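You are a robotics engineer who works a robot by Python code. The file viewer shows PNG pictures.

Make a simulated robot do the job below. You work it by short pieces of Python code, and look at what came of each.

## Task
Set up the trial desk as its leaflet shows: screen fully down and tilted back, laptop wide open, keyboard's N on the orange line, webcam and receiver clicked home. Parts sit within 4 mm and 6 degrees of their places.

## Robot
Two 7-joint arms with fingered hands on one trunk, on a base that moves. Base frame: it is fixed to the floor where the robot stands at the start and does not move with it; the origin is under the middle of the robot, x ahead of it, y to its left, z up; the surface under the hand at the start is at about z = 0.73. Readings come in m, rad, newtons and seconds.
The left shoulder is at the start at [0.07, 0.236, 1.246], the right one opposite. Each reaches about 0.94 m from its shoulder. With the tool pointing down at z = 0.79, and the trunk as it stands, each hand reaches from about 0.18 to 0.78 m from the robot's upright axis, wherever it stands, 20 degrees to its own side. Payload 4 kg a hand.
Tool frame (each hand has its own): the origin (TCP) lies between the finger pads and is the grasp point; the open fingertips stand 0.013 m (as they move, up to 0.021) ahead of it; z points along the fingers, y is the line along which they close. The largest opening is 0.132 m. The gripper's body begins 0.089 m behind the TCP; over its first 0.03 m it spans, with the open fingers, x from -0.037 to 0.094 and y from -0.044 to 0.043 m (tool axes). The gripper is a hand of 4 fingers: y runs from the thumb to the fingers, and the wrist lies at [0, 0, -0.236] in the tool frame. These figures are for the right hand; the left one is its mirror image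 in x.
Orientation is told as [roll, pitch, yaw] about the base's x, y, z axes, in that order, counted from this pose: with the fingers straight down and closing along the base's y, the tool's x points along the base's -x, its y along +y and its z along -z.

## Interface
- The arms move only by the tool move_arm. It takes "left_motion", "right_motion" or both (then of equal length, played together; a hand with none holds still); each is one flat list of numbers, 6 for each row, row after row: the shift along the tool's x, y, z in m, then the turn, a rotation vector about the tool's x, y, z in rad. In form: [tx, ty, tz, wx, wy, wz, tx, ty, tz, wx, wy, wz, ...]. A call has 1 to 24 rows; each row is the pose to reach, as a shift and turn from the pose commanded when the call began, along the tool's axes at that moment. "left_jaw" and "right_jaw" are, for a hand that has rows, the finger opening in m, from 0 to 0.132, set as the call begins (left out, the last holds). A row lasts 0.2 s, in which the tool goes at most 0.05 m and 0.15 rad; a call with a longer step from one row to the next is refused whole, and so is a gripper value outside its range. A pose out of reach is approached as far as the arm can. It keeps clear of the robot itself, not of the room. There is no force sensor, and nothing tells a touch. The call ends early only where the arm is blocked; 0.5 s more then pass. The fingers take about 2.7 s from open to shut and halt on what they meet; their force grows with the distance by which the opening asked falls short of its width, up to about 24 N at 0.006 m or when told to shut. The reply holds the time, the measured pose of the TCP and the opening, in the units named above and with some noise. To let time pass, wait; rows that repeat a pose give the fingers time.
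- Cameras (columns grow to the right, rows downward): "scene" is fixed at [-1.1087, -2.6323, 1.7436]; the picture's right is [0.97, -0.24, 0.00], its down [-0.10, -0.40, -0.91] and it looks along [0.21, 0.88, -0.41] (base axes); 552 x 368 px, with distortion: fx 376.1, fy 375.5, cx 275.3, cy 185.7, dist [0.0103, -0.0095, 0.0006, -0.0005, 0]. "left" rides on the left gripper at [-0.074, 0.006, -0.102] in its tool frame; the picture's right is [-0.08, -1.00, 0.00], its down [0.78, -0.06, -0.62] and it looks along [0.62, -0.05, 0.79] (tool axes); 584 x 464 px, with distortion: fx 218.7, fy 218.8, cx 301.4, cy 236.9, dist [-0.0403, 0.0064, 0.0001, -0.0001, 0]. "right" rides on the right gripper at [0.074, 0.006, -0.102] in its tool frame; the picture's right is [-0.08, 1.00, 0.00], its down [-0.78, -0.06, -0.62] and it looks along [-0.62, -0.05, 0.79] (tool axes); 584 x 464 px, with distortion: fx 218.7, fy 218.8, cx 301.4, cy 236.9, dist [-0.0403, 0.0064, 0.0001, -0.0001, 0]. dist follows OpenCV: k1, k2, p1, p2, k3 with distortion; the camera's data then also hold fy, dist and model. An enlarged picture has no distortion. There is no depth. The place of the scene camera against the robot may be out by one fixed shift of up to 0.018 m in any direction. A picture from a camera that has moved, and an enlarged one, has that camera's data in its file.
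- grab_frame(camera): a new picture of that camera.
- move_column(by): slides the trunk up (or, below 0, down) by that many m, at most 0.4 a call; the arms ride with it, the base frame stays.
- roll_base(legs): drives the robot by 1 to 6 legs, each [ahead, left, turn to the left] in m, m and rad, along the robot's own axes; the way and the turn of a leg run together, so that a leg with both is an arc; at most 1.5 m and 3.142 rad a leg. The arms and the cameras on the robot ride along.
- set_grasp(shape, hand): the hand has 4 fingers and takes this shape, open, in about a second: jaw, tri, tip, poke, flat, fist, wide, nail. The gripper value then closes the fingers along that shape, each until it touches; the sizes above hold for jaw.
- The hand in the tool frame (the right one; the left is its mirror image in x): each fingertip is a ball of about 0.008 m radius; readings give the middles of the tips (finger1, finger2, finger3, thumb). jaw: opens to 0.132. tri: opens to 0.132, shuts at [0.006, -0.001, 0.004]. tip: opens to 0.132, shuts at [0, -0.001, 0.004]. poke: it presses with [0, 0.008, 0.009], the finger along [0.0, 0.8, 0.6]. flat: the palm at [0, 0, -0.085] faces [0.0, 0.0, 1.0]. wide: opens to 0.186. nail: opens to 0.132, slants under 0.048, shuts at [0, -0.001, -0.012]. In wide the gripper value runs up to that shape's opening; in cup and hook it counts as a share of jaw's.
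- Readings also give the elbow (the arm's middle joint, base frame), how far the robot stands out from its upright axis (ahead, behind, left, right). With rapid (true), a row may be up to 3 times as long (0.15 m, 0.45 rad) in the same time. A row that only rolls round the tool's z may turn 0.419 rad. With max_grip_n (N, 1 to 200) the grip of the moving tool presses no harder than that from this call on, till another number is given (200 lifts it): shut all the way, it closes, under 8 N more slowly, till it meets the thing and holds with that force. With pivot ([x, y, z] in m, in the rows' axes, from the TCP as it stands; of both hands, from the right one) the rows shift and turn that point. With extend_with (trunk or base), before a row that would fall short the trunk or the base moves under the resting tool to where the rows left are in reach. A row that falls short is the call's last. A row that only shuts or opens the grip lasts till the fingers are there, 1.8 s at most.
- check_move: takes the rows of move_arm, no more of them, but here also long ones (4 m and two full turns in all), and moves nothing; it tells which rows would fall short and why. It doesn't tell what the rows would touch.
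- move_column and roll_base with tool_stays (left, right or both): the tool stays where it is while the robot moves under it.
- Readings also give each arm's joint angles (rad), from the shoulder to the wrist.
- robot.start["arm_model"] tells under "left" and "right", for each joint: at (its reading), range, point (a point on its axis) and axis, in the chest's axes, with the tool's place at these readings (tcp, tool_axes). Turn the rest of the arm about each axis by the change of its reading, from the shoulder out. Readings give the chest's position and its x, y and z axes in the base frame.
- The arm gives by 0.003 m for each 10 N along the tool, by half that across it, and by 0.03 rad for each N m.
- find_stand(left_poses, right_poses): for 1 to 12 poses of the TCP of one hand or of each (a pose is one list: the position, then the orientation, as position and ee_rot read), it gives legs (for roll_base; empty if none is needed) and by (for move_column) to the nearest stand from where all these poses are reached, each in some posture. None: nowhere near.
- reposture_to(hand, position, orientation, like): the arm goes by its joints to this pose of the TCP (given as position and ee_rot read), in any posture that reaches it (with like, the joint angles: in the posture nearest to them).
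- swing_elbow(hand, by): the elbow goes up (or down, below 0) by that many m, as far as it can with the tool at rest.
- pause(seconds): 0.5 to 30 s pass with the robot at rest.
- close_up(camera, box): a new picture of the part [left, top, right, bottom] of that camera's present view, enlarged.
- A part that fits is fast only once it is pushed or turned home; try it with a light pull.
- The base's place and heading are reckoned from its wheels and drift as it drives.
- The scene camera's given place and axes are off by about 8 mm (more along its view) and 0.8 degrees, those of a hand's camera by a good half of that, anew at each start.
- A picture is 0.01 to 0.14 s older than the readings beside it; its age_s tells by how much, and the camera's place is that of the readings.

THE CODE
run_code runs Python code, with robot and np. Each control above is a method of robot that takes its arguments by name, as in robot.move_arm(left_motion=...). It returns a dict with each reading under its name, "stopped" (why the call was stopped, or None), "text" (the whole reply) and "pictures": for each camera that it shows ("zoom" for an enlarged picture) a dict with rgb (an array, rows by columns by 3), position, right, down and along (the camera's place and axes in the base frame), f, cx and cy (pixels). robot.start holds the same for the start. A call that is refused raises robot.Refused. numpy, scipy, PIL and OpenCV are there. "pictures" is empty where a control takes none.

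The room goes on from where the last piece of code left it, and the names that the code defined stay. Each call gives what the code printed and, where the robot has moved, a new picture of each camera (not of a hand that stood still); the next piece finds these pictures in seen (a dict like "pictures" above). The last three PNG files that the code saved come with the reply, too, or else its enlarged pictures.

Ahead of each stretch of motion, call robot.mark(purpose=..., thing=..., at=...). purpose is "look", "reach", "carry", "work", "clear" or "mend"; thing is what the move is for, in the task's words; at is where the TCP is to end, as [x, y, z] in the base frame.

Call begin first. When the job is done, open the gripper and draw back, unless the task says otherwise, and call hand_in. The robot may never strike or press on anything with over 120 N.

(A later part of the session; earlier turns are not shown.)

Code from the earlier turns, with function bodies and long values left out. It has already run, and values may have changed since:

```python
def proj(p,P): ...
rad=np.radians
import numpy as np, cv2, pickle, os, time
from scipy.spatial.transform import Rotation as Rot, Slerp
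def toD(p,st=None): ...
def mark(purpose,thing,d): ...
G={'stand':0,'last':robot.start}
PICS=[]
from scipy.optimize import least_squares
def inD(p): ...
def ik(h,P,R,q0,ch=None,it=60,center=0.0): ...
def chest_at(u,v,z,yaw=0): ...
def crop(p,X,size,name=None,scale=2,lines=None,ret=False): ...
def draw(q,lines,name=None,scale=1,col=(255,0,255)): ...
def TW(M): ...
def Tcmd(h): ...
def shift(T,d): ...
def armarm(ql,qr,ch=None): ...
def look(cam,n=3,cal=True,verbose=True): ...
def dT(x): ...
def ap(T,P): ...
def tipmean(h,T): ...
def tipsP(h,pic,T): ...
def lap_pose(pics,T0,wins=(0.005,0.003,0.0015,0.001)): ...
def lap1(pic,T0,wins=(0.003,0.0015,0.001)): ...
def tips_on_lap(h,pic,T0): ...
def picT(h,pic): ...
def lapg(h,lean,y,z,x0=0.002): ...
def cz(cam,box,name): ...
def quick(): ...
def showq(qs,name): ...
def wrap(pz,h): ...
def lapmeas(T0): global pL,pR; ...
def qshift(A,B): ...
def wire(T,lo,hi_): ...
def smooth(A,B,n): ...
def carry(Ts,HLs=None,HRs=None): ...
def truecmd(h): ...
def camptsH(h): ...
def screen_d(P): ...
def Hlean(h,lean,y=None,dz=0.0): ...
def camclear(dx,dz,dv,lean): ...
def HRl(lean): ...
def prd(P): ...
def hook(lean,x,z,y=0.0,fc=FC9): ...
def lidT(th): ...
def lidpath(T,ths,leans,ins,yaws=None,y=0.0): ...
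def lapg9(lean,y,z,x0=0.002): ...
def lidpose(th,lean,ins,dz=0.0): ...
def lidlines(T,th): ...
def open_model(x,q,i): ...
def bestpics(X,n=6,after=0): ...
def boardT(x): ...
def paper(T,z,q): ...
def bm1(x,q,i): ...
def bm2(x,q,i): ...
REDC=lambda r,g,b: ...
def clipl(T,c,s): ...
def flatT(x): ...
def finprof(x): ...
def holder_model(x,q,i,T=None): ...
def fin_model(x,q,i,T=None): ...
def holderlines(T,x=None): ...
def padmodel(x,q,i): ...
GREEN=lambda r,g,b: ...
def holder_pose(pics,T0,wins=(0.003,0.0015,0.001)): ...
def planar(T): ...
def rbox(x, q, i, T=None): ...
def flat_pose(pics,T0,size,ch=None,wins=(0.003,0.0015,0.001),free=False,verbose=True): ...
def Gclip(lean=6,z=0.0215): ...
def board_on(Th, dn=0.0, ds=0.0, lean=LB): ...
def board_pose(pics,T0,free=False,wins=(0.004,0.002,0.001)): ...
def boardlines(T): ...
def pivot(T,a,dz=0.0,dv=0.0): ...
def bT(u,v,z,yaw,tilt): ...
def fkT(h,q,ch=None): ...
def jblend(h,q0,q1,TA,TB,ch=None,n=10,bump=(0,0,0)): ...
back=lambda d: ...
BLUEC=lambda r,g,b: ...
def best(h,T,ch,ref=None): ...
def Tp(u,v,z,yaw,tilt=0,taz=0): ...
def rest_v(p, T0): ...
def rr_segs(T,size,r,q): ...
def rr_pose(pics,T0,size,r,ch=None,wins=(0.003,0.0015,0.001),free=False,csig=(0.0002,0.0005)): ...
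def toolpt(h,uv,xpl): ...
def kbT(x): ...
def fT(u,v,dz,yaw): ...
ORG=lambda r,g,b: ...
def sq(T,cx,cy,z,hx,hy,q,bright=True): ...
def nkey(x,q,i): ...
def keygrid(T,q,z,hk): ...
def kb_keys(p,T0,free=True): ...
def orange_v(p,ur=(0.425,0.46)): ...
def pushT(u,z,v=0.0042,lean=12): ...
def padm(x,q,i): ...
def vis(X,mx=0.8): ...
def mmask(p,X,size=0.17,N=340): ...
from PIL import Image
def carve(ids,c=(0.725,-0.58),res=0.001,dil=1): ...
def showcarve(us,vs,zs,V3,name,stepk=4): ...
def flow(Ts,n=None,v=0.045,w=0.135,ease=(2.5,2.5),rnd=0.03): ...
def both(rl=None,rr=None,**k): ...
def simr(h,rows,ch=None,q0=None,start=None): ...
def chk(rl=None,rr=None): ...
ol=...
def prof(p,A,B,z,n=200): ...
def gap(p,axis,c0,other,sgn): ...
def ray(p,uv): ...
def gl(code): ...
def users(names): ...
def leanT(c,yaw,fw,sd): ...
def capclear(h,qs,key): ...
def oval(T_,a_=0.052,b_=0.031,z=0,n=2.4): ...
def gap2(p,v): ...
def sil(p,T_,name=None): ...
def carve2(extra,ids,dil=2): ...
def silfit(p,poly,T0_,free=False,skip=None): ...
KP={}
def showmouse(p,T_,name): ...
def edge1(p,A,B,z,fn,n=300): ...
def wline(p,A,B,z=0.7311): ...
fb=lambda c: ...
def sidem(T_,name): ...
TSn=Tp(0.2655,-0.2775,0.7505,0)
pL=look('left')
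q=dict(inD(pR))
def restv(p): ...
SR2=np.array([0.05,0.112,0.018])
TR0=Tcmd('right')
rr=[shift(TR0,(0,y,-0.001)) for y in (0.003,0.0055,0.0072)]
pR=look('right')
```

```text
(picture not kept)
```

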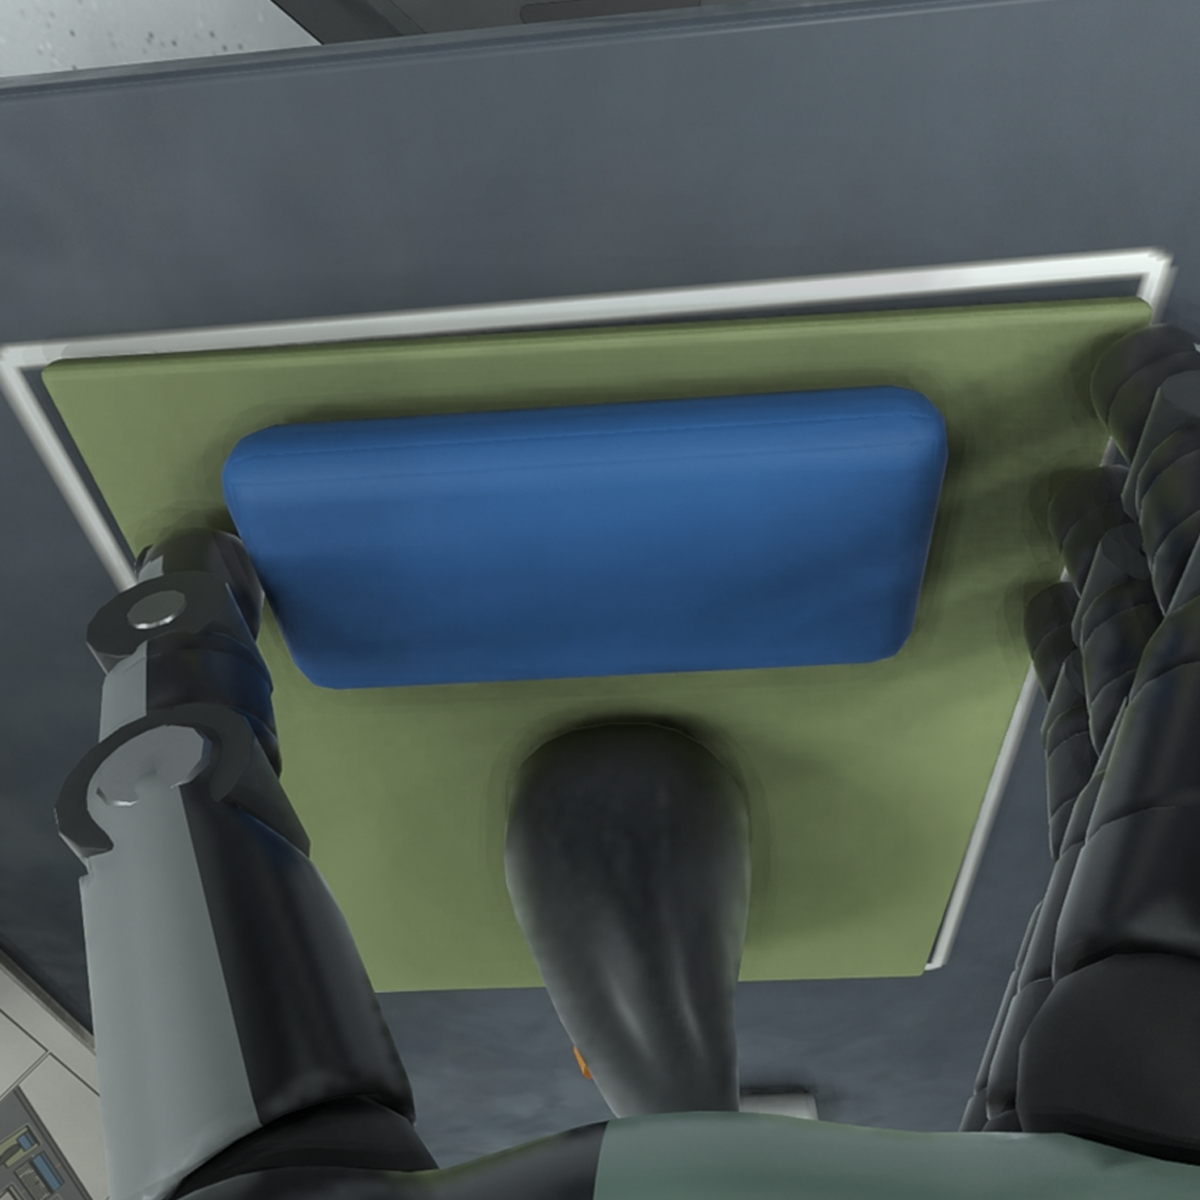

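```python
Tn=fT(0.5212,-0.3621,0,-0.2); KN={k_:ap(np.linalg.inv(Tn),X_[None])[0] for k_,X_ in KP.items()}
def darkc(p,uv,w=9):
    im=np.asarray(p['rgb']).astype(float).mean(2); x,y=int(round(uv[0])),int(round(uv[1])); t=im[y-w:y+w+1,x-w:x+w+1]; d=np.clip(np.percentile(t,80)-t-12,0,None); yy,xx=np.mgrid[-w:w+1,-w:w+1]
    return np.array([x+(d*xx).sum()/d.sum(),y+(d*yy).sum()/d.sum()])
def numpose(p,T0_,flat=False):
    q_=inD(p); ks=['dot','plus','star','minus','zero']; Xs=np.array([KN[k_] for k_ in ks]); uv=proj(q_,ap(T0_,Xs))
    ws={'dot':14,'plus':18,'star':14,'minus':11,'zero':28}
    for it in range(3): uv=np.array([darkc(p,x,ws[k_]) for x,k_ in zip(uv,ks)])
    f=lambda x:np.r_[(proj(q_,ap(T0_@dT(x),Xs))-uv).ravel(),x[2]/(0.0002 if flat else 0.002),x[3:5]/(0.002 if flat else 0.01)]
    s=least_squares(f,np.zeros(6),x_scale=[0.001]*3+[0.01]*3); T_=T0_@dT(s.x); print('  numpad',np.round(T_[:3,3],4),np.round(np.degrees(Rot.from_matrix(T_[:3,:3]).as_euler('xyz')),2),'rms %.2f'%np.sqrt(np.mean(s.fun[:10]**2))); return T_
numpose(PICS[215],Tn,True); T_=numpose(PICS[217],shift(Tn,(0.004,0,0)),True); Hn2=np.linalg.inv(picT('left',PICS[217]))@T_
T_=numpose(pL,picT('left',pL)@Hn2); Hn3=np.linalg.inv(picT('left',pL))@T_; print(np.round(Hn2,4)); print(np.round(Hn3,4))
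Tng=fT(0.364,0.2423,0,0); TLh=shift(Tng,(0,0,0.006))@np.linalg.inv(Hn2)
rl=flow([Tcmd('left'),shift(TLh,(0,-0.015,0.04)),TLh],n=11)
TR0=Tcmd('right'); r1=[shift(TR0,d) for d in ((0,-0.003,0.001),(0,-0.005,0.012))]
rr=r1+flow([r1[-1],shift(TR0,(0,-0.008,0.085)),Tp(0.40,-0.39,0.91,-80)],n=13,ease=(1,2.5))
print([np.round(T_[:3,3],3).tolist() for T_ in rr])
ql=simr('left',rl); qr=simr('right',rr); chk(rl,None); chk(None,rr)
```

```text
numpad [ 0.5208 -0.3622  0.7308] [-0.01 -0.1   0.61] rms 1.38
  numpad [ 0.5248 -0.3626  0.7309] [-0.03 -0.1   0.09] rms 1.35
  numpad [0.3666 0.0786 0.836 ] [-0.11 -0.03 -0.34] rms 0.33
[[-0.0031 -1.     -0.0023 -0.0007]
 [-1.      0.0031 -0.0023 -0.0022]
 [ 0.0023  0.0023 -1.      0.0141]
 [ 0.      0.      0.      1.    ]]
[[ 0.0046 -1.     -0.0041 -0.0005]
 [-1.     -0.0046  0.0012 -0.0029]
 [-0.0012  0.0041 -1.      0.0147]
 [ 0.      0.      0.      1.    ]]
[[0.266, -0.273, 0.75], [0.266, -0.275, 0.762], [0.266, -0.276, 0.783], [0.267, -0.279, 0.823], [0.276, -0.287, 0.84], [0.289, -0.298, 0.848], [0.302, -0.308, 0.855], [0.314, -0.319, 0.862], [0.327, -0.329, 0.869], [0.34, -0.34, 0.876], [0.352, -0.35, 0.883], [0.365, -0.361, 0.89], [0.378, -0.372, 0.898], [0.39, -0.382, 0.904], [0.397, -0.388, 0.909], [0.4, -0.39, 0.91]]
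left rows 11 worst 0.0000 margin 0.25 [ 0.56  1.49 -1.29  1.77 -0.86 -0.2  -1.37] elbow [0.16 0.3  1.25]
  clearance {'laptop': (0.111, 'hand'), 'stand': (0.116, 'hand'), 'desk': (0.102, 'cam')}
right rows 16 worst 0.0117 margin 0.00 [ 1.44  0.59 -1.69  2.23 -1.47 -0.19  3.  ] elbow [ 0.42 -0.68  1.25]
  clearance {'desk': (0.101, 'hand')}
every row is in reach
left fingertips at the last pose, as now bent (base frame): [[0.234, 0.343, 0.746], [0.239, 0.32, 0.746], [0.245, 0.298, 0.746], [0.35, 0.348, 0.747]]
right hand would fall short: row 15, 16 (row 15: joint 5, 7 at its end (1 is at the shoulder); short by 0.009 m and 0.087 rad; the last pose is in reach with the trunk moved by -0.05 m; with extend_with the robot looks for a place from which the rows are in reach)
right fingertips at the last pose, as now bent (base frame): [[0.541, -0.218, 0.905], [0.551, -0.239, 0.905], [0.56, -0.26, 0.905], [0.414, -0.301, 0.907]]
at 577 s; pictures: scene
```

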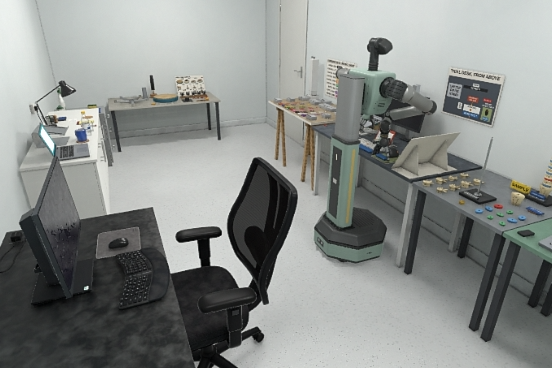

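```python
ims=[]
for i in (154,156,164):
    o=crop(PICS[i],(0.328,0.678,0.735),0.07,None,500); ims.append(np.clip((np.asarray(o['rgb'])/255.)**0.7*255,0,255).astype(np.uint8)); print(i,np.round(inD(PICS[i])['position'],3))
Image.fromarray(np.hstack(ims)).save('a.png')
print([(p['id'],p.get('cam')) for p in PICS[100:135]]); print(PICS[110].keys())
ims=[]
for i in (211,213):
    o=crop(PICS[i],(0.543,-0.244,0.744),0.05,None,700); ims.append(np.asarray(o['rgb']).astype(np.uint8))
Image.fromarray(np.hstack(ims)).save('b.png')
th=[cv2.putText(cv2.resize(np.asarray(PICS[i]['rgb']).astype(np.uint8),(294,234)),str(i),(5,25),0,0.8,(255,255,0),2) for i in range(104,140)]
Image.fromarray(np.vstack([np.hstack(th[k:k+6]) for k in range(0,36,6)])).save('c.png')
```

```text
154 [0.494 0.753 1.   ]
156 [0.215 0.598 0.926]
164 [0.194 0.601 0.854]
[(100, 'right'), (101, 'left'), (102, 'right'), (103, 'left'), (104, 'right'), (105, 'left'), (106, 'left'), (107, 'left'), (108, 'right'), (109, 'left'), (110, 'right'), (111, 'left'), (112, 'right'), (113, 'left'), (114, 'right'), (115, 'left'), (116, 'right'), (117, 'left'), (118, 'right'), (119, 'left'), (120, 'right'), (121, 'left'), (122, 'right'), (123, 'left'), (124, 'right'), (125, 'left'), (126, 'right'), (127, 'left'), (128, 'right'), (129, 'left'), (130, 'left'), (131, 'right'), (132, 'left'), (133, 'right'), (134, 'left')]
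dict_keys(['rgb', 'f', 'cx', 'cy', 'cam', 'stand', 'position', 'right', 'down', 'along', 'raw', 'tcp', 'tips', 'cmd', 'id', 'obs', 'e'])
at 577 s; pictures: a.png, b.png, c.png
```

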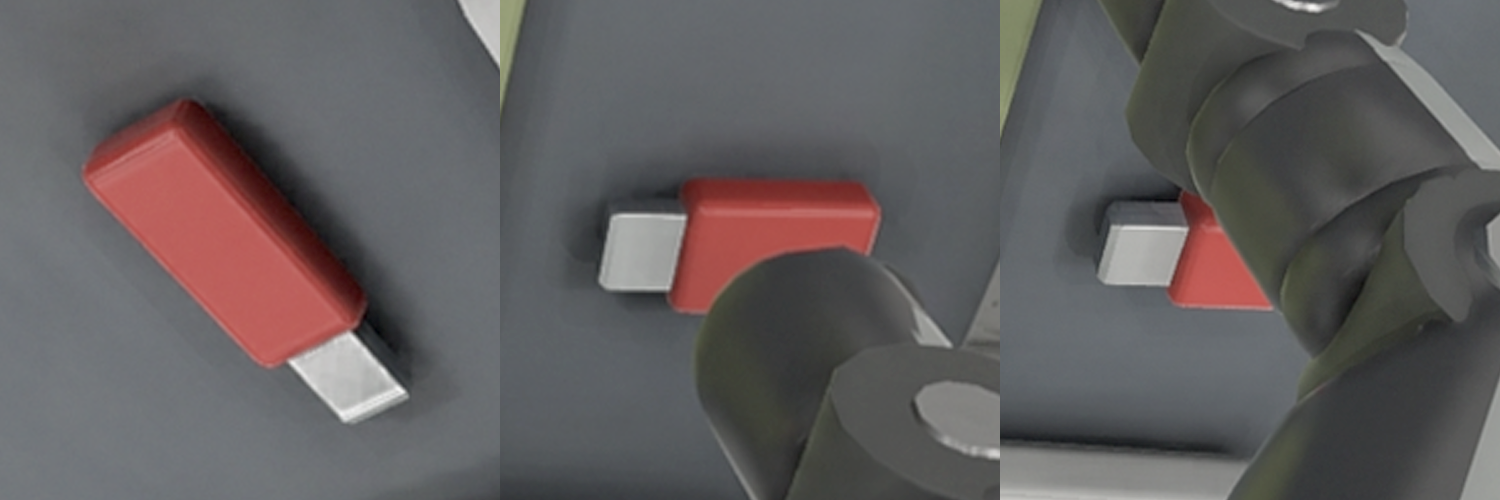

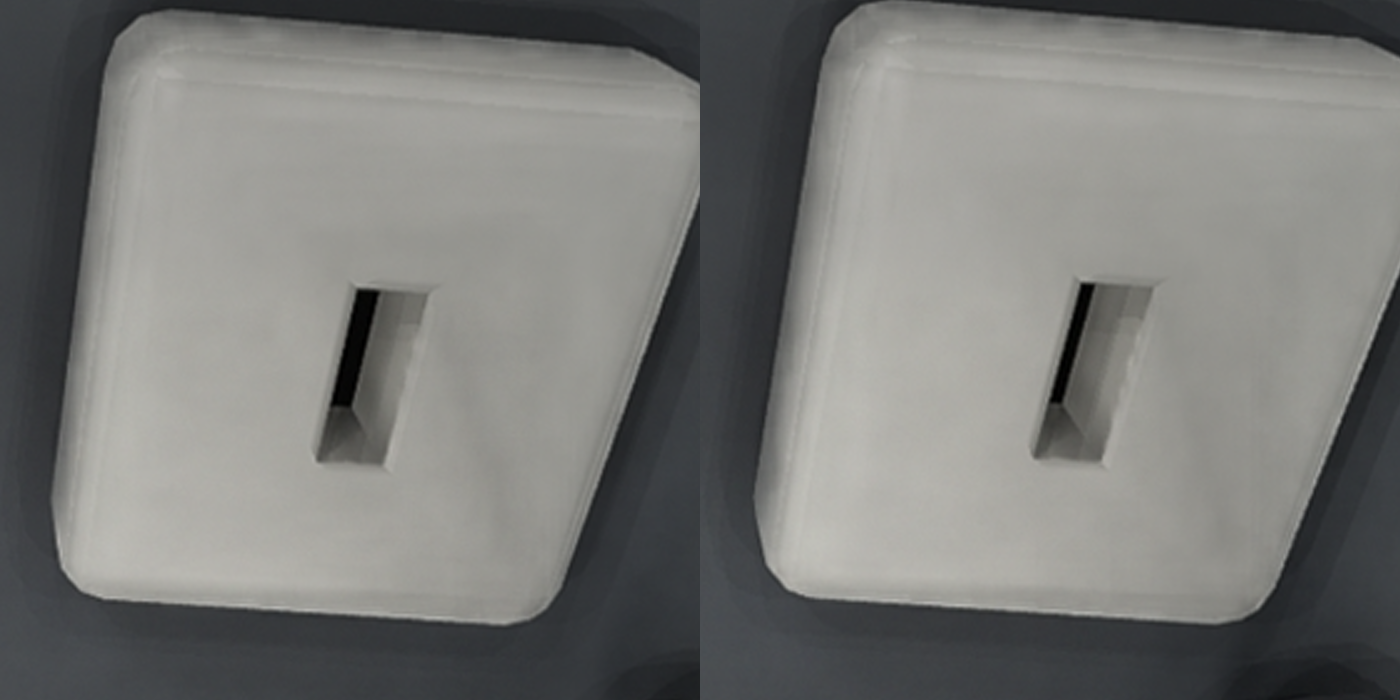

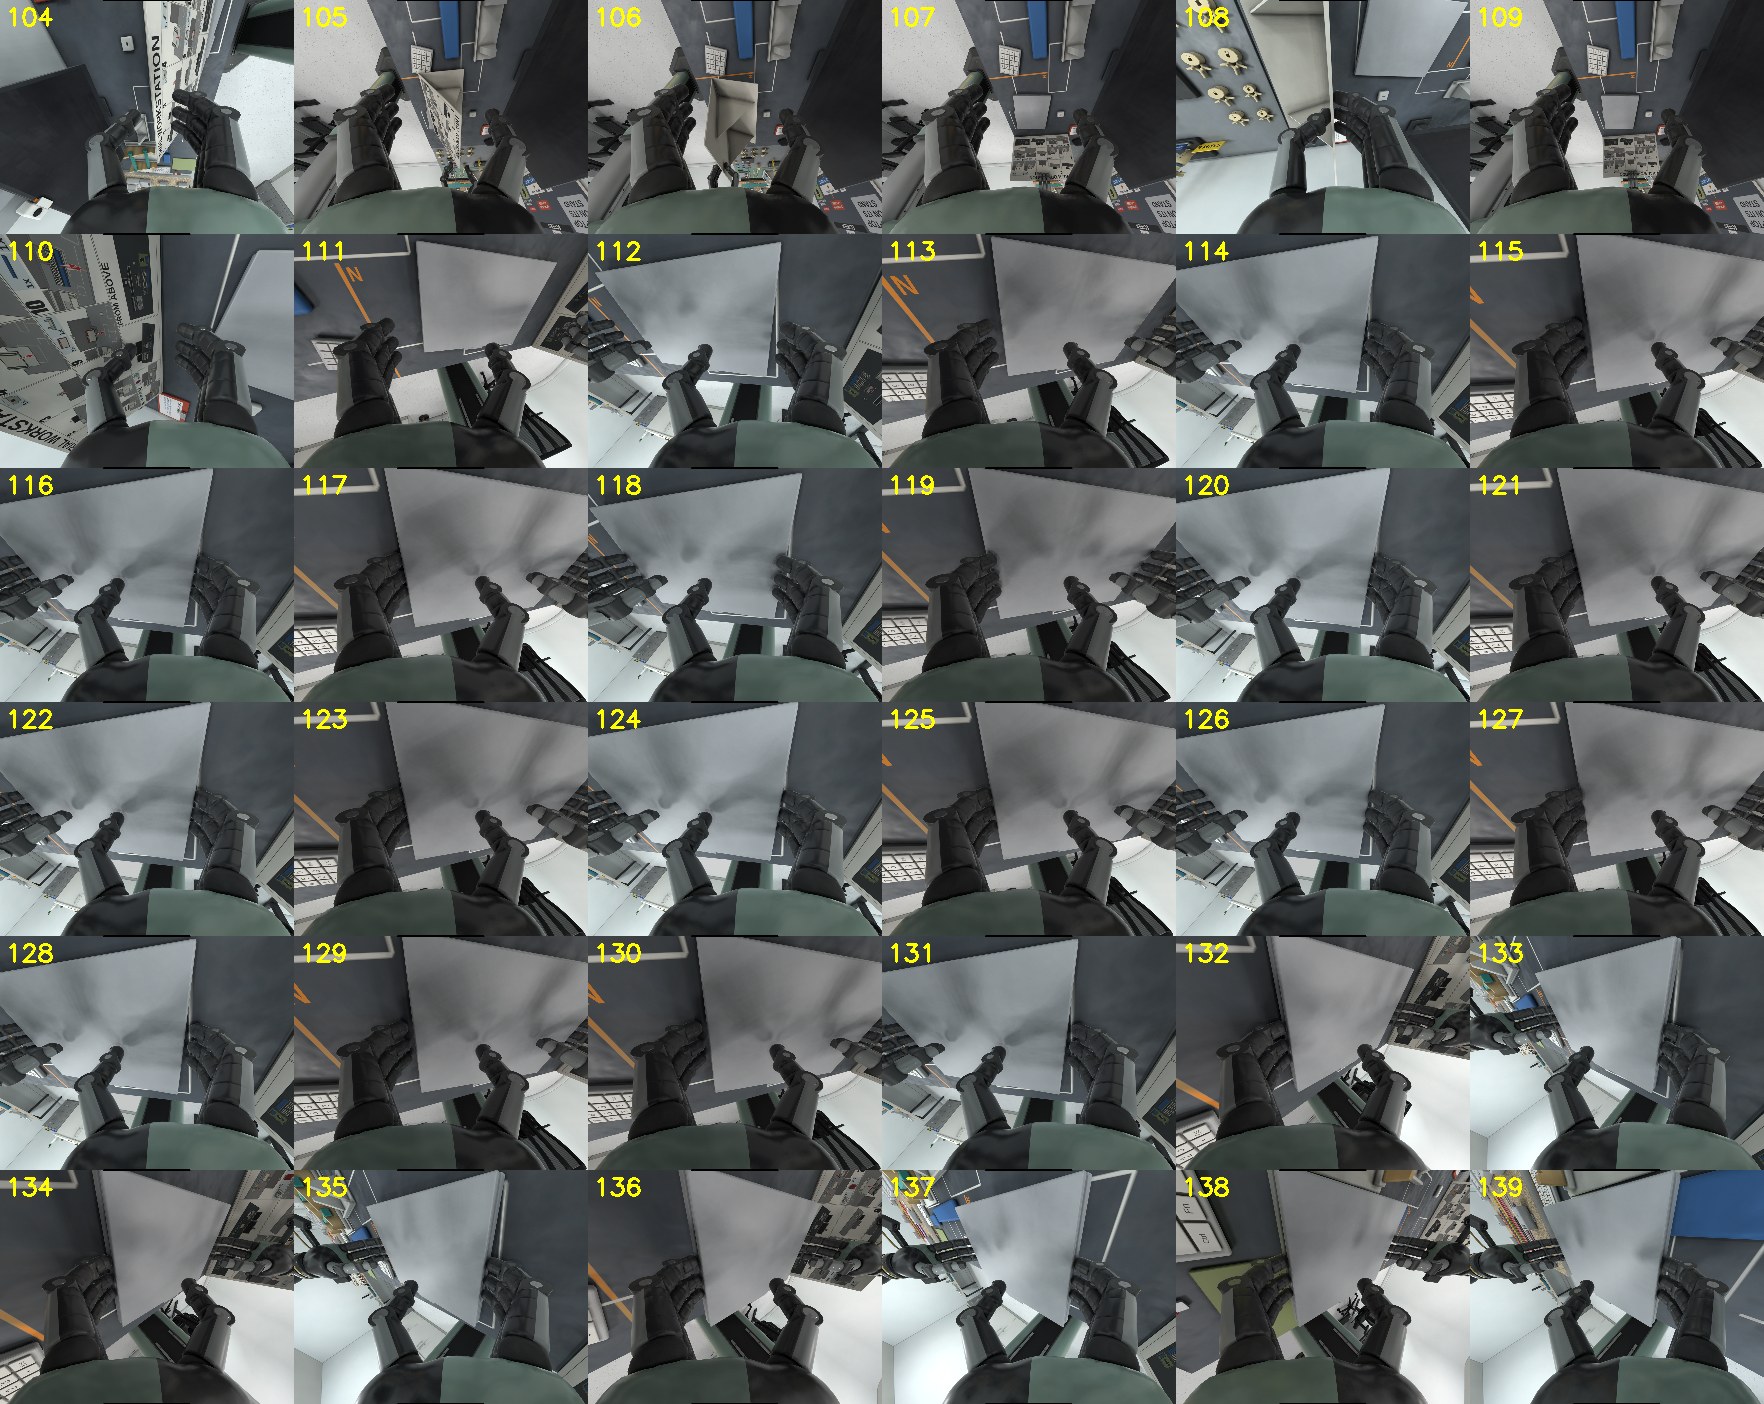

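```python
nl=[(p['id'],p['cam'],np.round(p['tips'],3).tolist()) for p in PICS if p.get('tips') is not None and (np.array(p['tips'])[:3,1].max()-np.array(p['tips'])[:3,1].min())>0.03]
for x in nl: print(x)
ids=[x[0] for x in nl][:18]
th=[cv2.putText(cv2.resize(np.asarray(PICS[i]['rgb']).astype(np.uint8),(294,234)),str(i),(5,25),0,0.8,(255,255,0),2) for i in ids]
while len(th)%6: th.append(np.zeros_like(th[0]))
Image.fromarray(np.vstack([np.hstack(th[k:k+6]) for k in range(0,len(th),6)])).save('c.png')
```

```text
(8, 'left', [[-0.024, 0.103, -0.012], [-0.0, 0.073, 0.005], [0.023, 0.102, -0.011], [0.001, -0.076, 0.003]])
(15, 'left', [[-0.022, 0.102, -0.012], [0.0, 0.025, 0.005], [0.023, 0.103, -0.012], [-0.0, -0.027, 0.004]])
(16, 'left', [[-0.023, 0.098, -0.009], [-0.0, 0.022, -0.011], [0.023, 0.099, -0.009], [-0.0, -0.025, -0.012]])
(17, 'left', [[-0.023, 0.102, -0.012], [0.0, 0.024, -0.011], [0.023, 0.101, -0.009], [0.0, -0.025, -0.012]])
at 577 s; pictures: c.png
```

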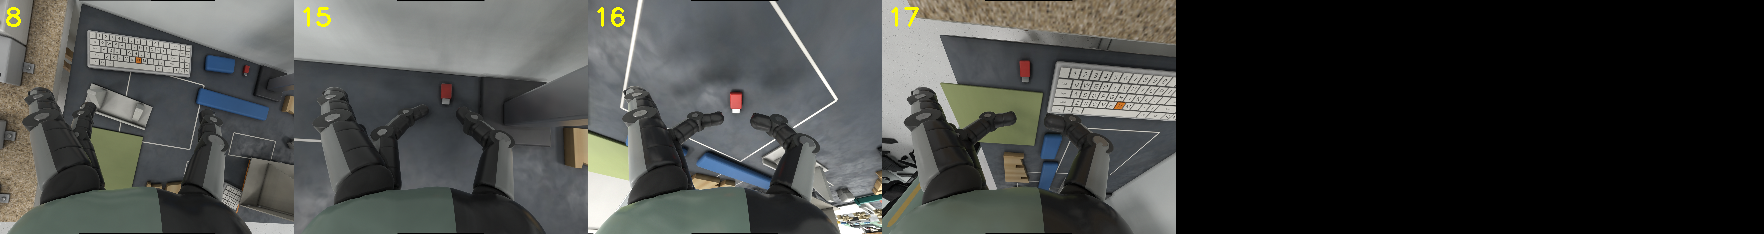

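```python
for i,nm in ((16,'a.png'),(15,'b.png')):
    im=np.clip((np.asarray(PICS[i]['rgb'])/255.)**0.6*255,0,255).astype(np.uint8); print(im.shape,PICS[i]['tcp'],np.round(PICS[i]['tips'],4))
    H_,W_=im.shape[:2]; Image.fromarray(im[int(H_*0.25):int(H_*0.85),int(W_*0.1):int(W_*0.9)]).save(nm)
pk=[k for k,v in globals().items() if isinstance(v,dict) and 'rgb' in v and not any(v is p for p in PICS)]; print(pk)
```

```text
(1401, 1764, 3) (array([0.5221, 0.5122, 0.7727]), array([[-0.696 , -0.718 ,  0.005 ],
       [-0.7181,  0.696 , -0.0035],
       [-0.001 , -0.006 , -1.    ]])) [[-0.0227  0.098  -0.0092]
 [-0.0003  0.0215 -0.0113]
 [ 0.0229  0.0987 -0.0088]
 [-0.0003 -0.025  -0.0123]]
(1401, 1764, 3) (array([0.7134, 0.2753, 0.7797]), array([[-0.6936, -0.1824,  0.6969],
       [-0.1277,  0.9832,  0.1303],
       [-0.7089,  0.0014, -0.7053]])) [[-0.0219  0.1025 -0.0125]
 [ 0.0001  0.0253  0.005 ]
 [ 0.0233  0.1027 -0.012 ]
 [-0.0003 -0.0267  0.0037]]
['p3', 'S1', 'S3', 'S4', 'a', 'b', 's4', 'z1', 'z2', 'z3', 'sA', 'sB', 'q', 'o', 'sZ', 's1', 'o1', 'o2', 'o3', 's3', 'sC', 'sL', 'qR', 'q_', 'qr_', 'ql_', 'z_', 'raw']
at 577 s; pictures: a.png, b.png
```

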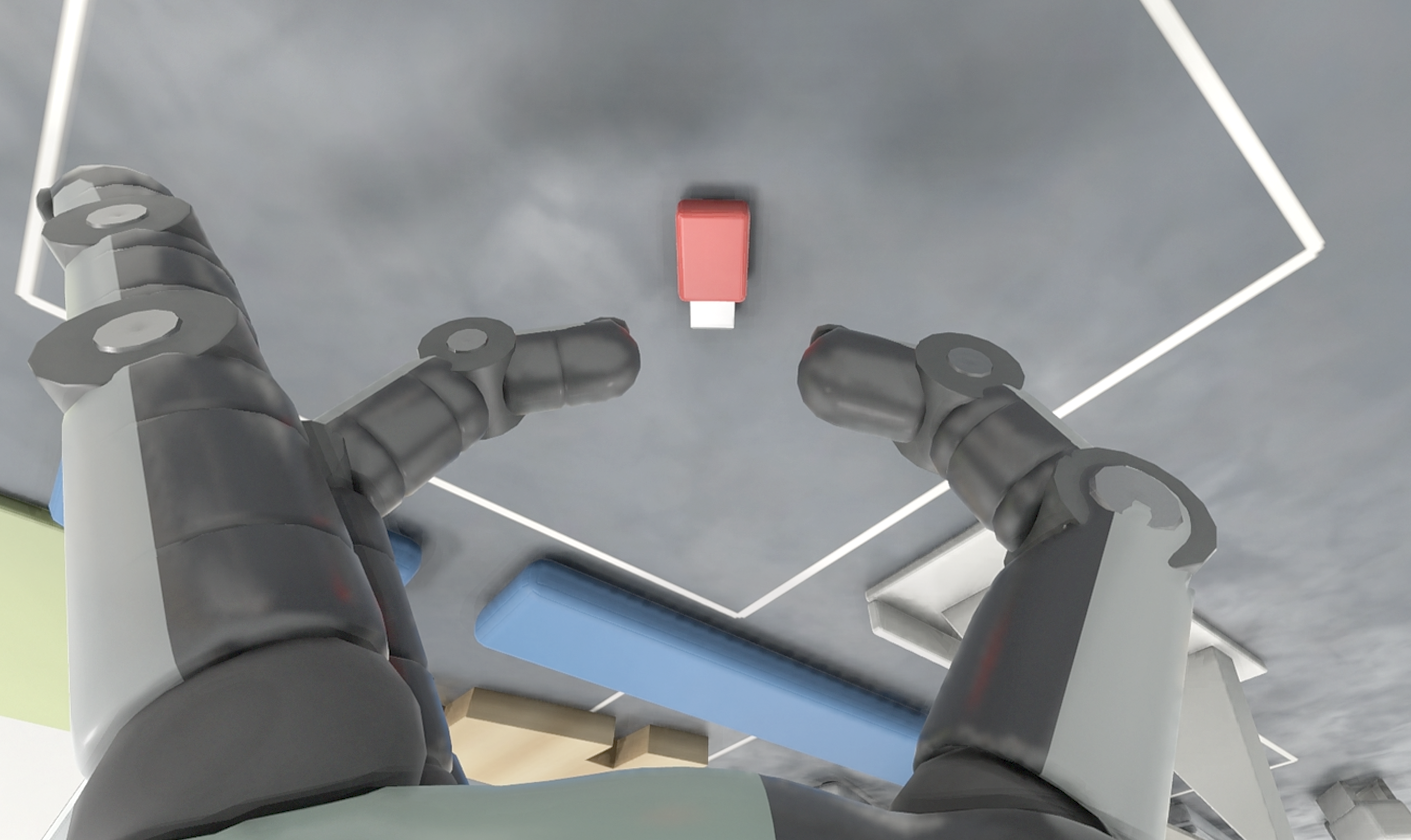

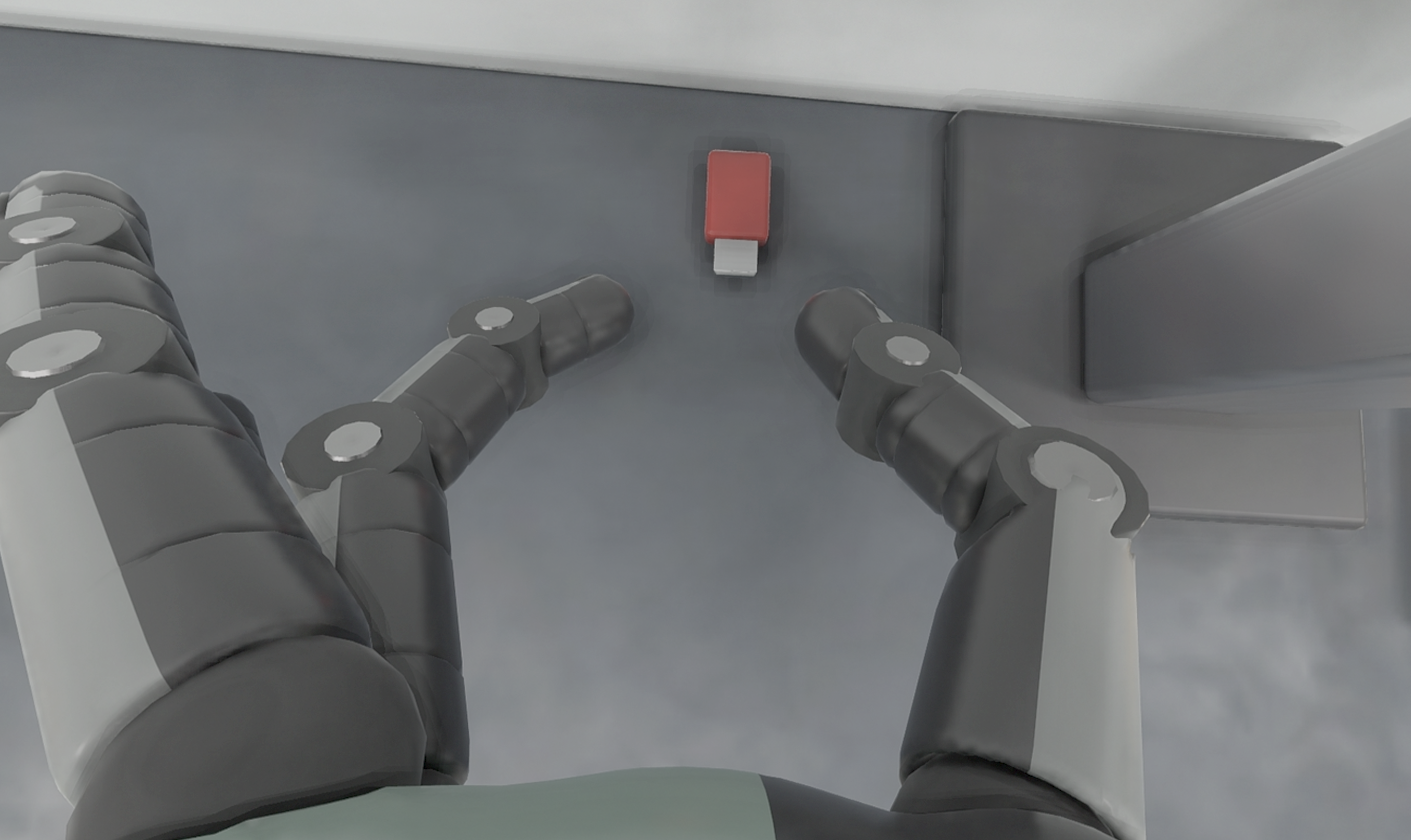

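```python
import time
def ypath(keys,n=8):
    out=[]
    for A,B in zip(keys[:-1],keys[1:]):
        A=np.array(A,float); B=np.array(B,float); m_=max(n,int(abs(B[3]-A[3])/12)+1)
        ta=A[4]*np.array([np.cos(rad(A[5])),np.sin(rad(A[5]))]); tb=B[4]*np.array([np.cos(rad(B[5])),np.sin(rad(B[5]))])
        for t in np.arange(1,m_+1)/m_:
            c=A*(1-t)+B*t; tv=ta*(1-t)+tb*t; out.append(Tp(c[0],c[1],c[2],c[3],np.hypot(*tv),np.degrees(np.arctan2(tv[1],tv[0]))))
    return out
def trk(h,rows,ch,q):
    qs=[]; worst=0; mm=9
    for T_ in rows:
        q,e,pts,mg=ik(h,*TW(T_),q,ch,it=25,center=0.07); worst=max(worst,e); mm=min(mm,mg); qs.append(q)
    return qs,worst,mm,mg,toD(pts[3])
vb=0.0; ch=chest_at(0.0445,vb,1.295); t0=time.time()
qL0=np.array([0.56,1.49,-1.29,1.77,-0.86,-0.2,-1.37]); qR0=np.array(G['last']['right_joint angles'])
qLp={}
for y0 in (90,270):
    qs,w_,mm,mg,el=trk('left',ypath([(0.364,0.516,0.80,90,0,0),(0.328,0.68,0.80,y0,0,0),(0.328,0.68,0.731,y0,0,0)]),ch,qL0); qLp[y0]=qs[-1]; print('pick',y0,round(w_,4),round(mm,2),np.round(qs[-1],2))
qRs=trk('right',ypath([(0.265,0.0,0.75,0,0,0),(0.40,-0.12,0.92,0,0,0)]),ch,qR0)[0][-1]
for pos in ((0.43,0.0,0.92),(0.45,-0.08,0.92),(0.42,0.08,0.92)):
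  for phi in (-90,-65,-45,0,30):
    for p_ in (10,30,45):
        o=[]
        for y0,yl in ((90,phi),(270,phi+180)):
            qs,w_,mm,mg,el=trk('left',ypath([(0.328,0.68,0.731,y0,0,0),(0.34,0.55,0.88,y0,0,0),(*pos,yl,90-p_,phi)]),ch,qLp[y0]); o.append((y0,w_,mm,mg,qs[-1]))
        yr=phi+270 if phi<-20 else phi-90
        qs,w2,mm2,mg2,el2=trk('right',ypath([(0.40,-0.12,0.92,0,0,0),(*pos,yr,p_,phi+180)]),ch,qRs)
        s_=' | '.join('L%d %.3f m%.2f/%.2f aa %.3f'%(y0,w_,mm,mg,armarm(q_,qs[-1],ch)[0]) for y0,w_,mm,mg,q_ in o if w_<0.002)
        if w2<0.002 and s_: print(pos,phi,p_,'R m%.2f/%.2f'%(mm2,mg2),s_)
print(time.time()-t0)
```

```text
pick 90 0.0 0.51 [ 0.4   1.46 -1.2   1.25 -0.78  0.13 -1.76]
pick 270 0.0 0.5 [ 0.37  1.46 -1.17  1.25 -0.78  0.13  1.38]
(0.43, 0.0, 0.92) -90 10 R m0.25/0.41 L270 0.000 m0.41/0.63 aa 0.077
(0.43, 0.0, 0.92) -90 30 R m0.24/0.36 L270 0.000 m0.32/0.46 aa 0.077
(0.43, 0.0, 0.92) -90 45 R m0.23/0.37 L270 0.000 m0.26/0.38 aa 0.077
(0.43, 0.0, 0.92) -65 10 R m0.25/0.42 L270 0.000 m0.21/0.40 aa 0.077
(0.43, 0.0, 0.92) -65 30 R m0.25/0.53 L270 0.000 m0.13/0.23 aa 0.077
(0.43, 0.0, 0.92) -65 45 R m0.25/0.61 L270 0.000 m0.10/0.19 aa 0.077
(0.43, 0.0, 0.92) -45 10 R m0.25/0.43 L270 0.000 m0.08/0.32 aa 0.077
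(0.43, 0.0, 0.92) -45 30 R m0.26/0.50 L270 0.000 m0.01/0.14 aa 0.077
(0.43, 0.0, 0.92) -45 45 R m0.26/0.37 L90 0.000 m0.00/0.00 aa 0.047 | L270 0.000 m0.01/0.11 aa 0.077
(0.45, -0.08, 0.92) -90 10 R m0.24/0.37 L270 0.000 m0.38/0.72 aa 0.077
(0.45, -0.08, 0.92) -90 30 R m0.24/0.36 L270 0.000 m0.30/0.56 aa 0.077
(0.45, -0.08, 0.92) -90 45 R m0.23/0.41 L270 0.000 m0.22/0.52 aa 0.077
(0.45, -0.08, 0.92) -65 10 R m0.25/0.38 L270 0.000 m0.18/0.48 aa 0.077
(0.45, -0.08, 0.92) -65 30 R m0.25/0.50 L270 0.000 m0.13/0.34 aa 0.077
(0.45, -0.08, 0.92) -65 45 R m0.25/0.46 L90 0.000 m0.00/0.00 aa 0.047 | L270 0.000 m0.12/0.34 aa 0.077
(0.45, -0.08, 0.92) -45 10 R m0.25/0.39 L270 0.000 m0.05/0.43 aa 0.077
(0.45, -0.08, 0.92) -45 30 R m0.25/0.32 L270 0.000 m0.02/0.28 aa 0.077
(0.45, -0.08, 0.92) -45 45 R m0.20/0.20 L90 0.000 m0.03/0.09 aa 0.047 | L270 0.000 m0.03/0.28 aa 0.077
(0.42, 0.08, 0.92) -90 10 R m0.25/0.43 L270 0.000 m0.48/0.63 aa 0.077
(0.42, 0.08, 0.92) -90 30 R m0.24/0.44 L270 0.000 m0.37/0.44 aa 0.077
(0.42, 0.08, 0.92) -90 45 R m0.24/0.42 L270 0.000 m0.29/0.33 aa 0.077
(0.42, 0.08, 0.92) -65 10 R m0.25/0.45 L270 0.000 m0.27/0.39 aa 0.077
(0.42, 0.08, 0.92) -65 30 R m0.25/0.60 L270 0.000 m0.16/0.20 aa 0.077
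(0.42, 0.08, 0.92) -65 45 R m0.25/0.65 L270 0.000 m0.11/0.13 aa 0.077
(0.42, 0.08, 0.92) -45 10 R m0.25/0.44 L270 0.000 m0.13/0.29 aa 0.077
(0.42, 0.08, 0.92) -45 30 R m0.26/0.59 L270 0.000 m0.03/0.09 aa 0.077
(0.42, 0.08, 0.92) -45 45 R m0.26/0.50 L270 0.001 m0.00/0.02 aa 0.077
47.085108280181885
at 577 s; pictures: none, as the robot has not moved
```

```python
for vb in (0.0,-0.05):
  ch=chest_at(0.0445,vb,1.295)
  qs,w_,mm,mg,el=trk('left',ypath([(0.364,0.516+vb,0.80,90,0,0),(0.328,0.68,0.80,90,0,0),(0.328,0.68,0.731,90,0,0)]),ch,qL0); qp=qs[-1]; print('pick',round(w_,4),round(mm,2),np.round(qp,2))
  for pos in ((0.42,0.05,0.92),(0.40,0.12,0.90),(0.36,0.10,0.88)):
    for phi,p_ in ((-90,15),(-90,35),(-105,25)):
        P_=(pos[0],pos[1]+vb,pos[2])
        qs,w_,mm,mg,el=trk('left',ypath([(0.328,0.68,0.731,90,0,0),(0.34,0.55,0.88,200,0,0),(*P_,phi+360,90-p_,phi)]),ch,qp)
        q2s,w2,mm2,mg2,el2=trk('right',ypath([(0.40,-0.12+vb,0.92,0,0,0),(*P_,phi+270,p_,phi+180)]),ch,qRs)
        print(vb,pos,phi,p_,'L %.3f m%.2f/%.2f'%(w_,mm,mg),np.round(qs[-1],1),'R %.3f m%.2f/%.2f'%(w2,mm2,mg2),np.round(q2s[-1],1),armarm(qs[-1],q2s[-1],ch)[0])
```

```text
pick 0.0 0.51 [ 0.4   1.46 -1.2   1.25 -0.78  0.13 -1.76]
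0.0 (0.42, 0.05, 0.92) -90 15 L 0.000 m0.42/0.56 [ 0.4  1.  -1.   2.  -0.6  0.5  2.1] R 0.000 m0.25/0.46 [ 1.6  0.3 -1.9  2.  -1.  -0.1 -1.4] 0.047
0.0 (0.42, 0.05, 0.92) -90 35 L 0.000 m0.31/0.39 [ 0.5  1.  -0.9  2.1 -0.8  0.1  2.3] R 0.000 m0.24/0.38 [ 1.3  0.6 -1.7  2.1 -0.8 -0.2 -1.8] 0.047
0.0 (0.42, 0.05, 0.92) -105 25 L 0.000 m0.26/0.47 [ 0.6  0.9 -1.   1.9 -1.   0.5  2. ] R 0.000 m0.24/0.35 [ 1.5  0.4 -1.8  2.2 -0.9 -0.4 -1.3] 0.047
0.0 (0.4, 0.12, 0.9) -90 15 L 0.000 m0.47/0.61 [ 0.3  1.2 -1.   1.9 -0.5  0.6  2.1] R 0.000 m0.25/0.44 [ 1.6  0.  -1.9  1.9 -1.  -0.1 -1.3] 0.047
0.0 (0.4, 0.12, 0.9) -90 35 L 0.000 m0.36/0.40 [ 0.4  1.2 -0.9  2.1 -0.7  0.2  2.2] R 0.000 m0.24/0.48 [ 1.3  0.4 -1.8  2.  -0.8 -0.3 -1.7] 0.047
0.0 (0.4, 0.12, 0.9) -105 25 L 0.000 m0.30/0.46 [ 0.5  1.  -1.   1.8 -1.   0.6  1.9] R 0.000 m0.24/0.47 [ 1.5  0.2 -1.9  2.  -0.9 -0.4 -1.2] 0.047
0.0 (0.36, 0.1, 0.88) -90 15 L 0.000 m0.43/0.55 [ 0.3  1.2 -1.1  2.  -0.4  0.6  2. ] R 0.000 m0.24/0.45 [ 1.5  0.1 -1.9  2.  -1.  -0.3 -1.3] 0.047
0.0 (0.36, 0.1, 0.88) -90 35 L 0.000 m0.30/0.34 [ 0.4  1.2 -1.   2.2 -0.6  0.2  2.2] R 0.000 m0.24/0.38 [ 1.2  0.4 -1.8  2.1 -0.8 -0.4 -1.8] 0.047
0.0 (0.36, 0.1, 0.88) -105 25 L 0.000 m0.38/0.55 [ 0.4  1.1 -1.   1.9 -0.9  0.5  1.9] R 0.000 m0.23/0.37 [ 1.4  0.2 -1.9  2.1 -0.9 -0.5 -1.1] 0.047
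pick 0.0 0.51 [ 0.48  1.38 -1.24  0.98 -0.84  0.24 -1.92]
-0.05 (0.42, 0.05, 0.92) -90 15 L 0.000 m0.45/0.56 [ 0.4  1.  -1.   2.  -0.5  0.5  2.1] R 0.000 m0.25/0.46 [ 1.6  0.3 -1.9  2.  -1.  -0.1 -1.4] 0.047
-0.05 (0.42, 0.05, 0.92) -90 35 L 0.000 m0.33/0.39 [ 0.5  1.  -0.9  2.1 -0.8  0.1  2.3] R 0.000 m0.24/0.38 [ 1.3  0.6 -1.7  2.1 -0.8 -0.2 -1.8] 0.047
-0.05 (0.42, 0.05, 0.92) -105 25 L 0.000 m0.26/0.48 [ 0.6  0.9 -1.   1.9 -1.   0.5  2. ] R 0.000 m0.24/0.35 [ 1.5  0.4 -1.8  2.2 -0.9 -0.4 -1.3] 0.047
-0.05 (0.4, 0.12, 0.9) -90 15 L 0.000 m0.48/0.61 [ 0.4  1.2 -1.1  1.9 -0.5  0.6  2.1] R 0.000 m0.25/0.44 [ 1.6  0.  -1.9  1.9 -1.  -0.1 -1.3] 0.047
-0.05 (0.4, 0.12, 0.9) -90 35 L 0.000 m0.38/0.40 [ 0.5  1.2 -1.   2.1 -0.7  0.3  2.2] R 0.000 m0.24/0.48 [ 1.3  0.4 -1.8  2.  -0.8 -0.3 -1.7] 0.047
-0.05 (0.4, 0.12, 0.9) -105 25 L 0.000 m0.29/0.47 [ 0.5  1.  -1.   1.8 -1.   0.6  1.9] R 0.000 m0.24/0.47 [ 1.5  0.2 -1.9  2.  -0.9 -0.4 -1.2] 0.047
-0.05 (0.36, 0.1, 0.88) -90 15 L 0.000 m0.47/0.55 [ 0.3  1.2 -1.2  2.  -0.4  0.6  2. ] R 0.000 m0.24/0.45 [ 1.5  0.1 -1.9  2.  -1.  -0.3 -1.3] 0.047
-0.05 (0.36, 0.1, 0.88) -90 35 L 0.000 m0.31/0.34 [ 0.4  1.2 -1.1  2.2 -0.6  0.2  2.2] R 0.000 m0.24/0.38 [ 1.2  0.4 -1.8  2.1 -0.8 -0.4 -1.8] 0.047
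-0.05 (0.36, 0.1, 0.88) -105 25 L 0.000 m0.38/0.56 [ 0.4  1.1 -1.   1.9 -0.9  0.5  1.9] R 0.000 m0.23/0.37 [ 1.4  0.2 -1.9  2.1 -0.9 -0.5 -1.1] 0.047
at 577 s; pictures: none, as the robot has not moved
```

```python
TLh=shift(Tng,(0,0,0.006))@np.linalg.inv(Hn3)
rl=flow([Tcmd('left'),shift(TLh,(0,-0.015,0.04)),TLh],n=11)
TR0=Tcmd('right'); r1=[shift(TR0,d) for d in ((0,-0.003,0.001),(0,-0.005,0.012))]
rr=r1+flow([r1[-1],shift(TR0,(0,-0.008,0.085)),Tp(0.40,-0.36,0.90,35)],n=9,ease=(1,2.5))
print([np.round(T_[:3,3],3).tolist() for T_ in rr]); print([np.round(T_[:3,3],3).tolist() for T_ in rl])
qr=simr('right',rr); chk(rl,rr)
mark('carry','numpad',(0.362,0.2423,0.745))
r=both(rl,rr)
pL=look('left'); pR=look('right')
Tn3=numpose(pL,picT('left',pL)@Hn3)
on=[np.array([[0.3086,0.1978,0.731],[0.4194,0.1978,0.731],[0.4194,0.2868,0.731],[0.3086,0.2868,0.731],[0.3086,0.1978,0.731]])]
draw(inD(pL),on+wire(Tn3,[-0.05,-0.04,0],[0.05,0.04,0.016]),'a.png')
```

```text
[[0.266, -0.273, 0.75], [0.266, -0.275, 0.762], [0.266, -0.276, 0.781], [0.267, -0.278, 0.817], [0.281, -0.288, 0.841], [0.305, -0.303, 0.854], [0.331, -0.318, 0.866], [0.356, -0.333, 0.879], [0.38, -0.348, 0.89], [0.395, -0.357, 0.898], [0.4, -0.36, 0.9]]
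[[0.364, 0.084, 0.848], [0.363, 0.097, 0.843], [0.363, 0.118, 0.835], [0.363, 0.14, 0.826], [0.362, 0.162, 0.817], [0.362, 0.184, 0.808], [0.362, 0.205, 0.799], [0.361, 0.223, 0.786], [0.361, 0.235, 0.769], [0.361, 0.24, 0.756], [0.361, 0.242, 0.751]]
right rows 11 worst 0.0000 margin 0.21 [ 1.71  0.38 -2.02  2.21 -1.17 -0.13  1.16] elbow [ 0.44 -0.61  1.33]
  clearance {'desk': (0.101, 'hand')}
every row is in reach
left fingertips at the last pose, as now bent (base frame): [[0.233, 0.342, 0.746], [0.239, 0.32, 0.746], [0.245, 0.297, 0.746], [0.349, 0.348, 0.747]]
right fingertips at the last pose, as now bent (base frame): [[0.405, -0.209, 0.895], [0.42, -0.192, 0.895], [0.435, -0.175, 0.895], [0.533, -0.29, 0.897]]
left t=579.2 desk=[0.3614 0.2413 0.7525] err_mm=[ 0.4 -0.3  1.3] err_mrad=[-5.  4.  2.] grip=0.0932 j=[ 1.39  1.48 -2.19  1.79 -0.79 -0.17 -1.32] elbow=[0.17 0.3  1.27]
right t=579.2 desk=[ 0.4013 -0.3593  0.9001] err_mm=[1.1 0.9 0.1] err_mrad=[-1. -3. -1.] grip=0.1310 j=[ 1.71  0.38 -2.02  2.22 -1.17 -0.14  1.17] elbow=[ 0.45 -0.61  1.33]
pic 226 left n 21 ['holdu0', 'numv1', 'orange', 'standu0', 'standv0'] e [-1.   0.   1.1  0.  -1.   0.1] stand [246.9   0.1  10.7] z 0.7311
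pic 227 right n 31 ['holdv0', 'numu1', 'padu1', 'padv0', 'standu0', 'standv0'] e [ 0.1  0.1 -0.4 -0.6  1.2 -0.3] stand [247.    0.2  10.6] z 0.7311
  numpad [0.3636 0.2407 0.7377] [-0.34  0.14  0.2 ] rms 0.33
at 579 s; pictures: scene, right, left, z.png, a.png
```

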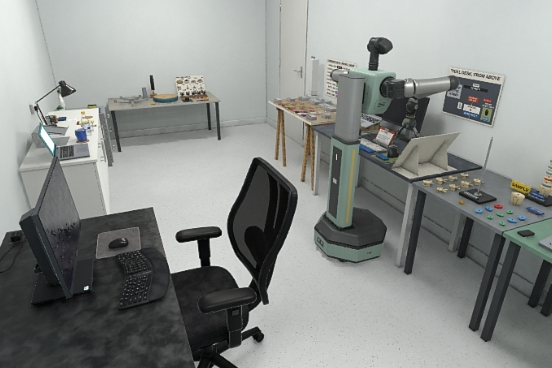

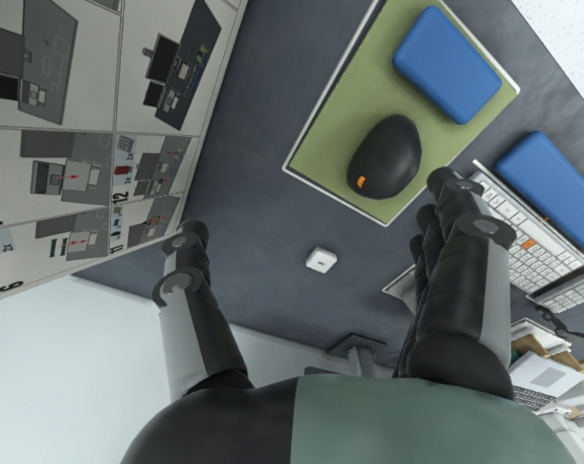

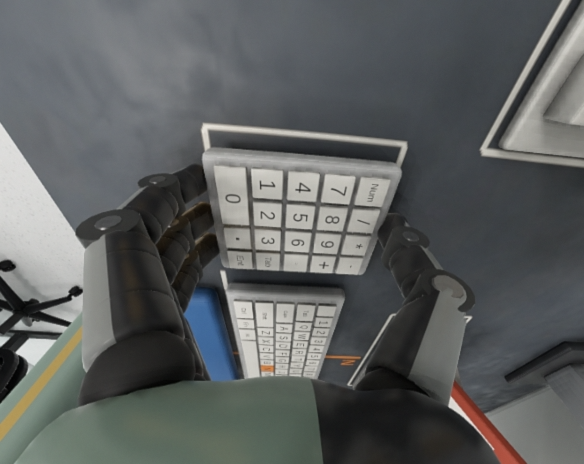

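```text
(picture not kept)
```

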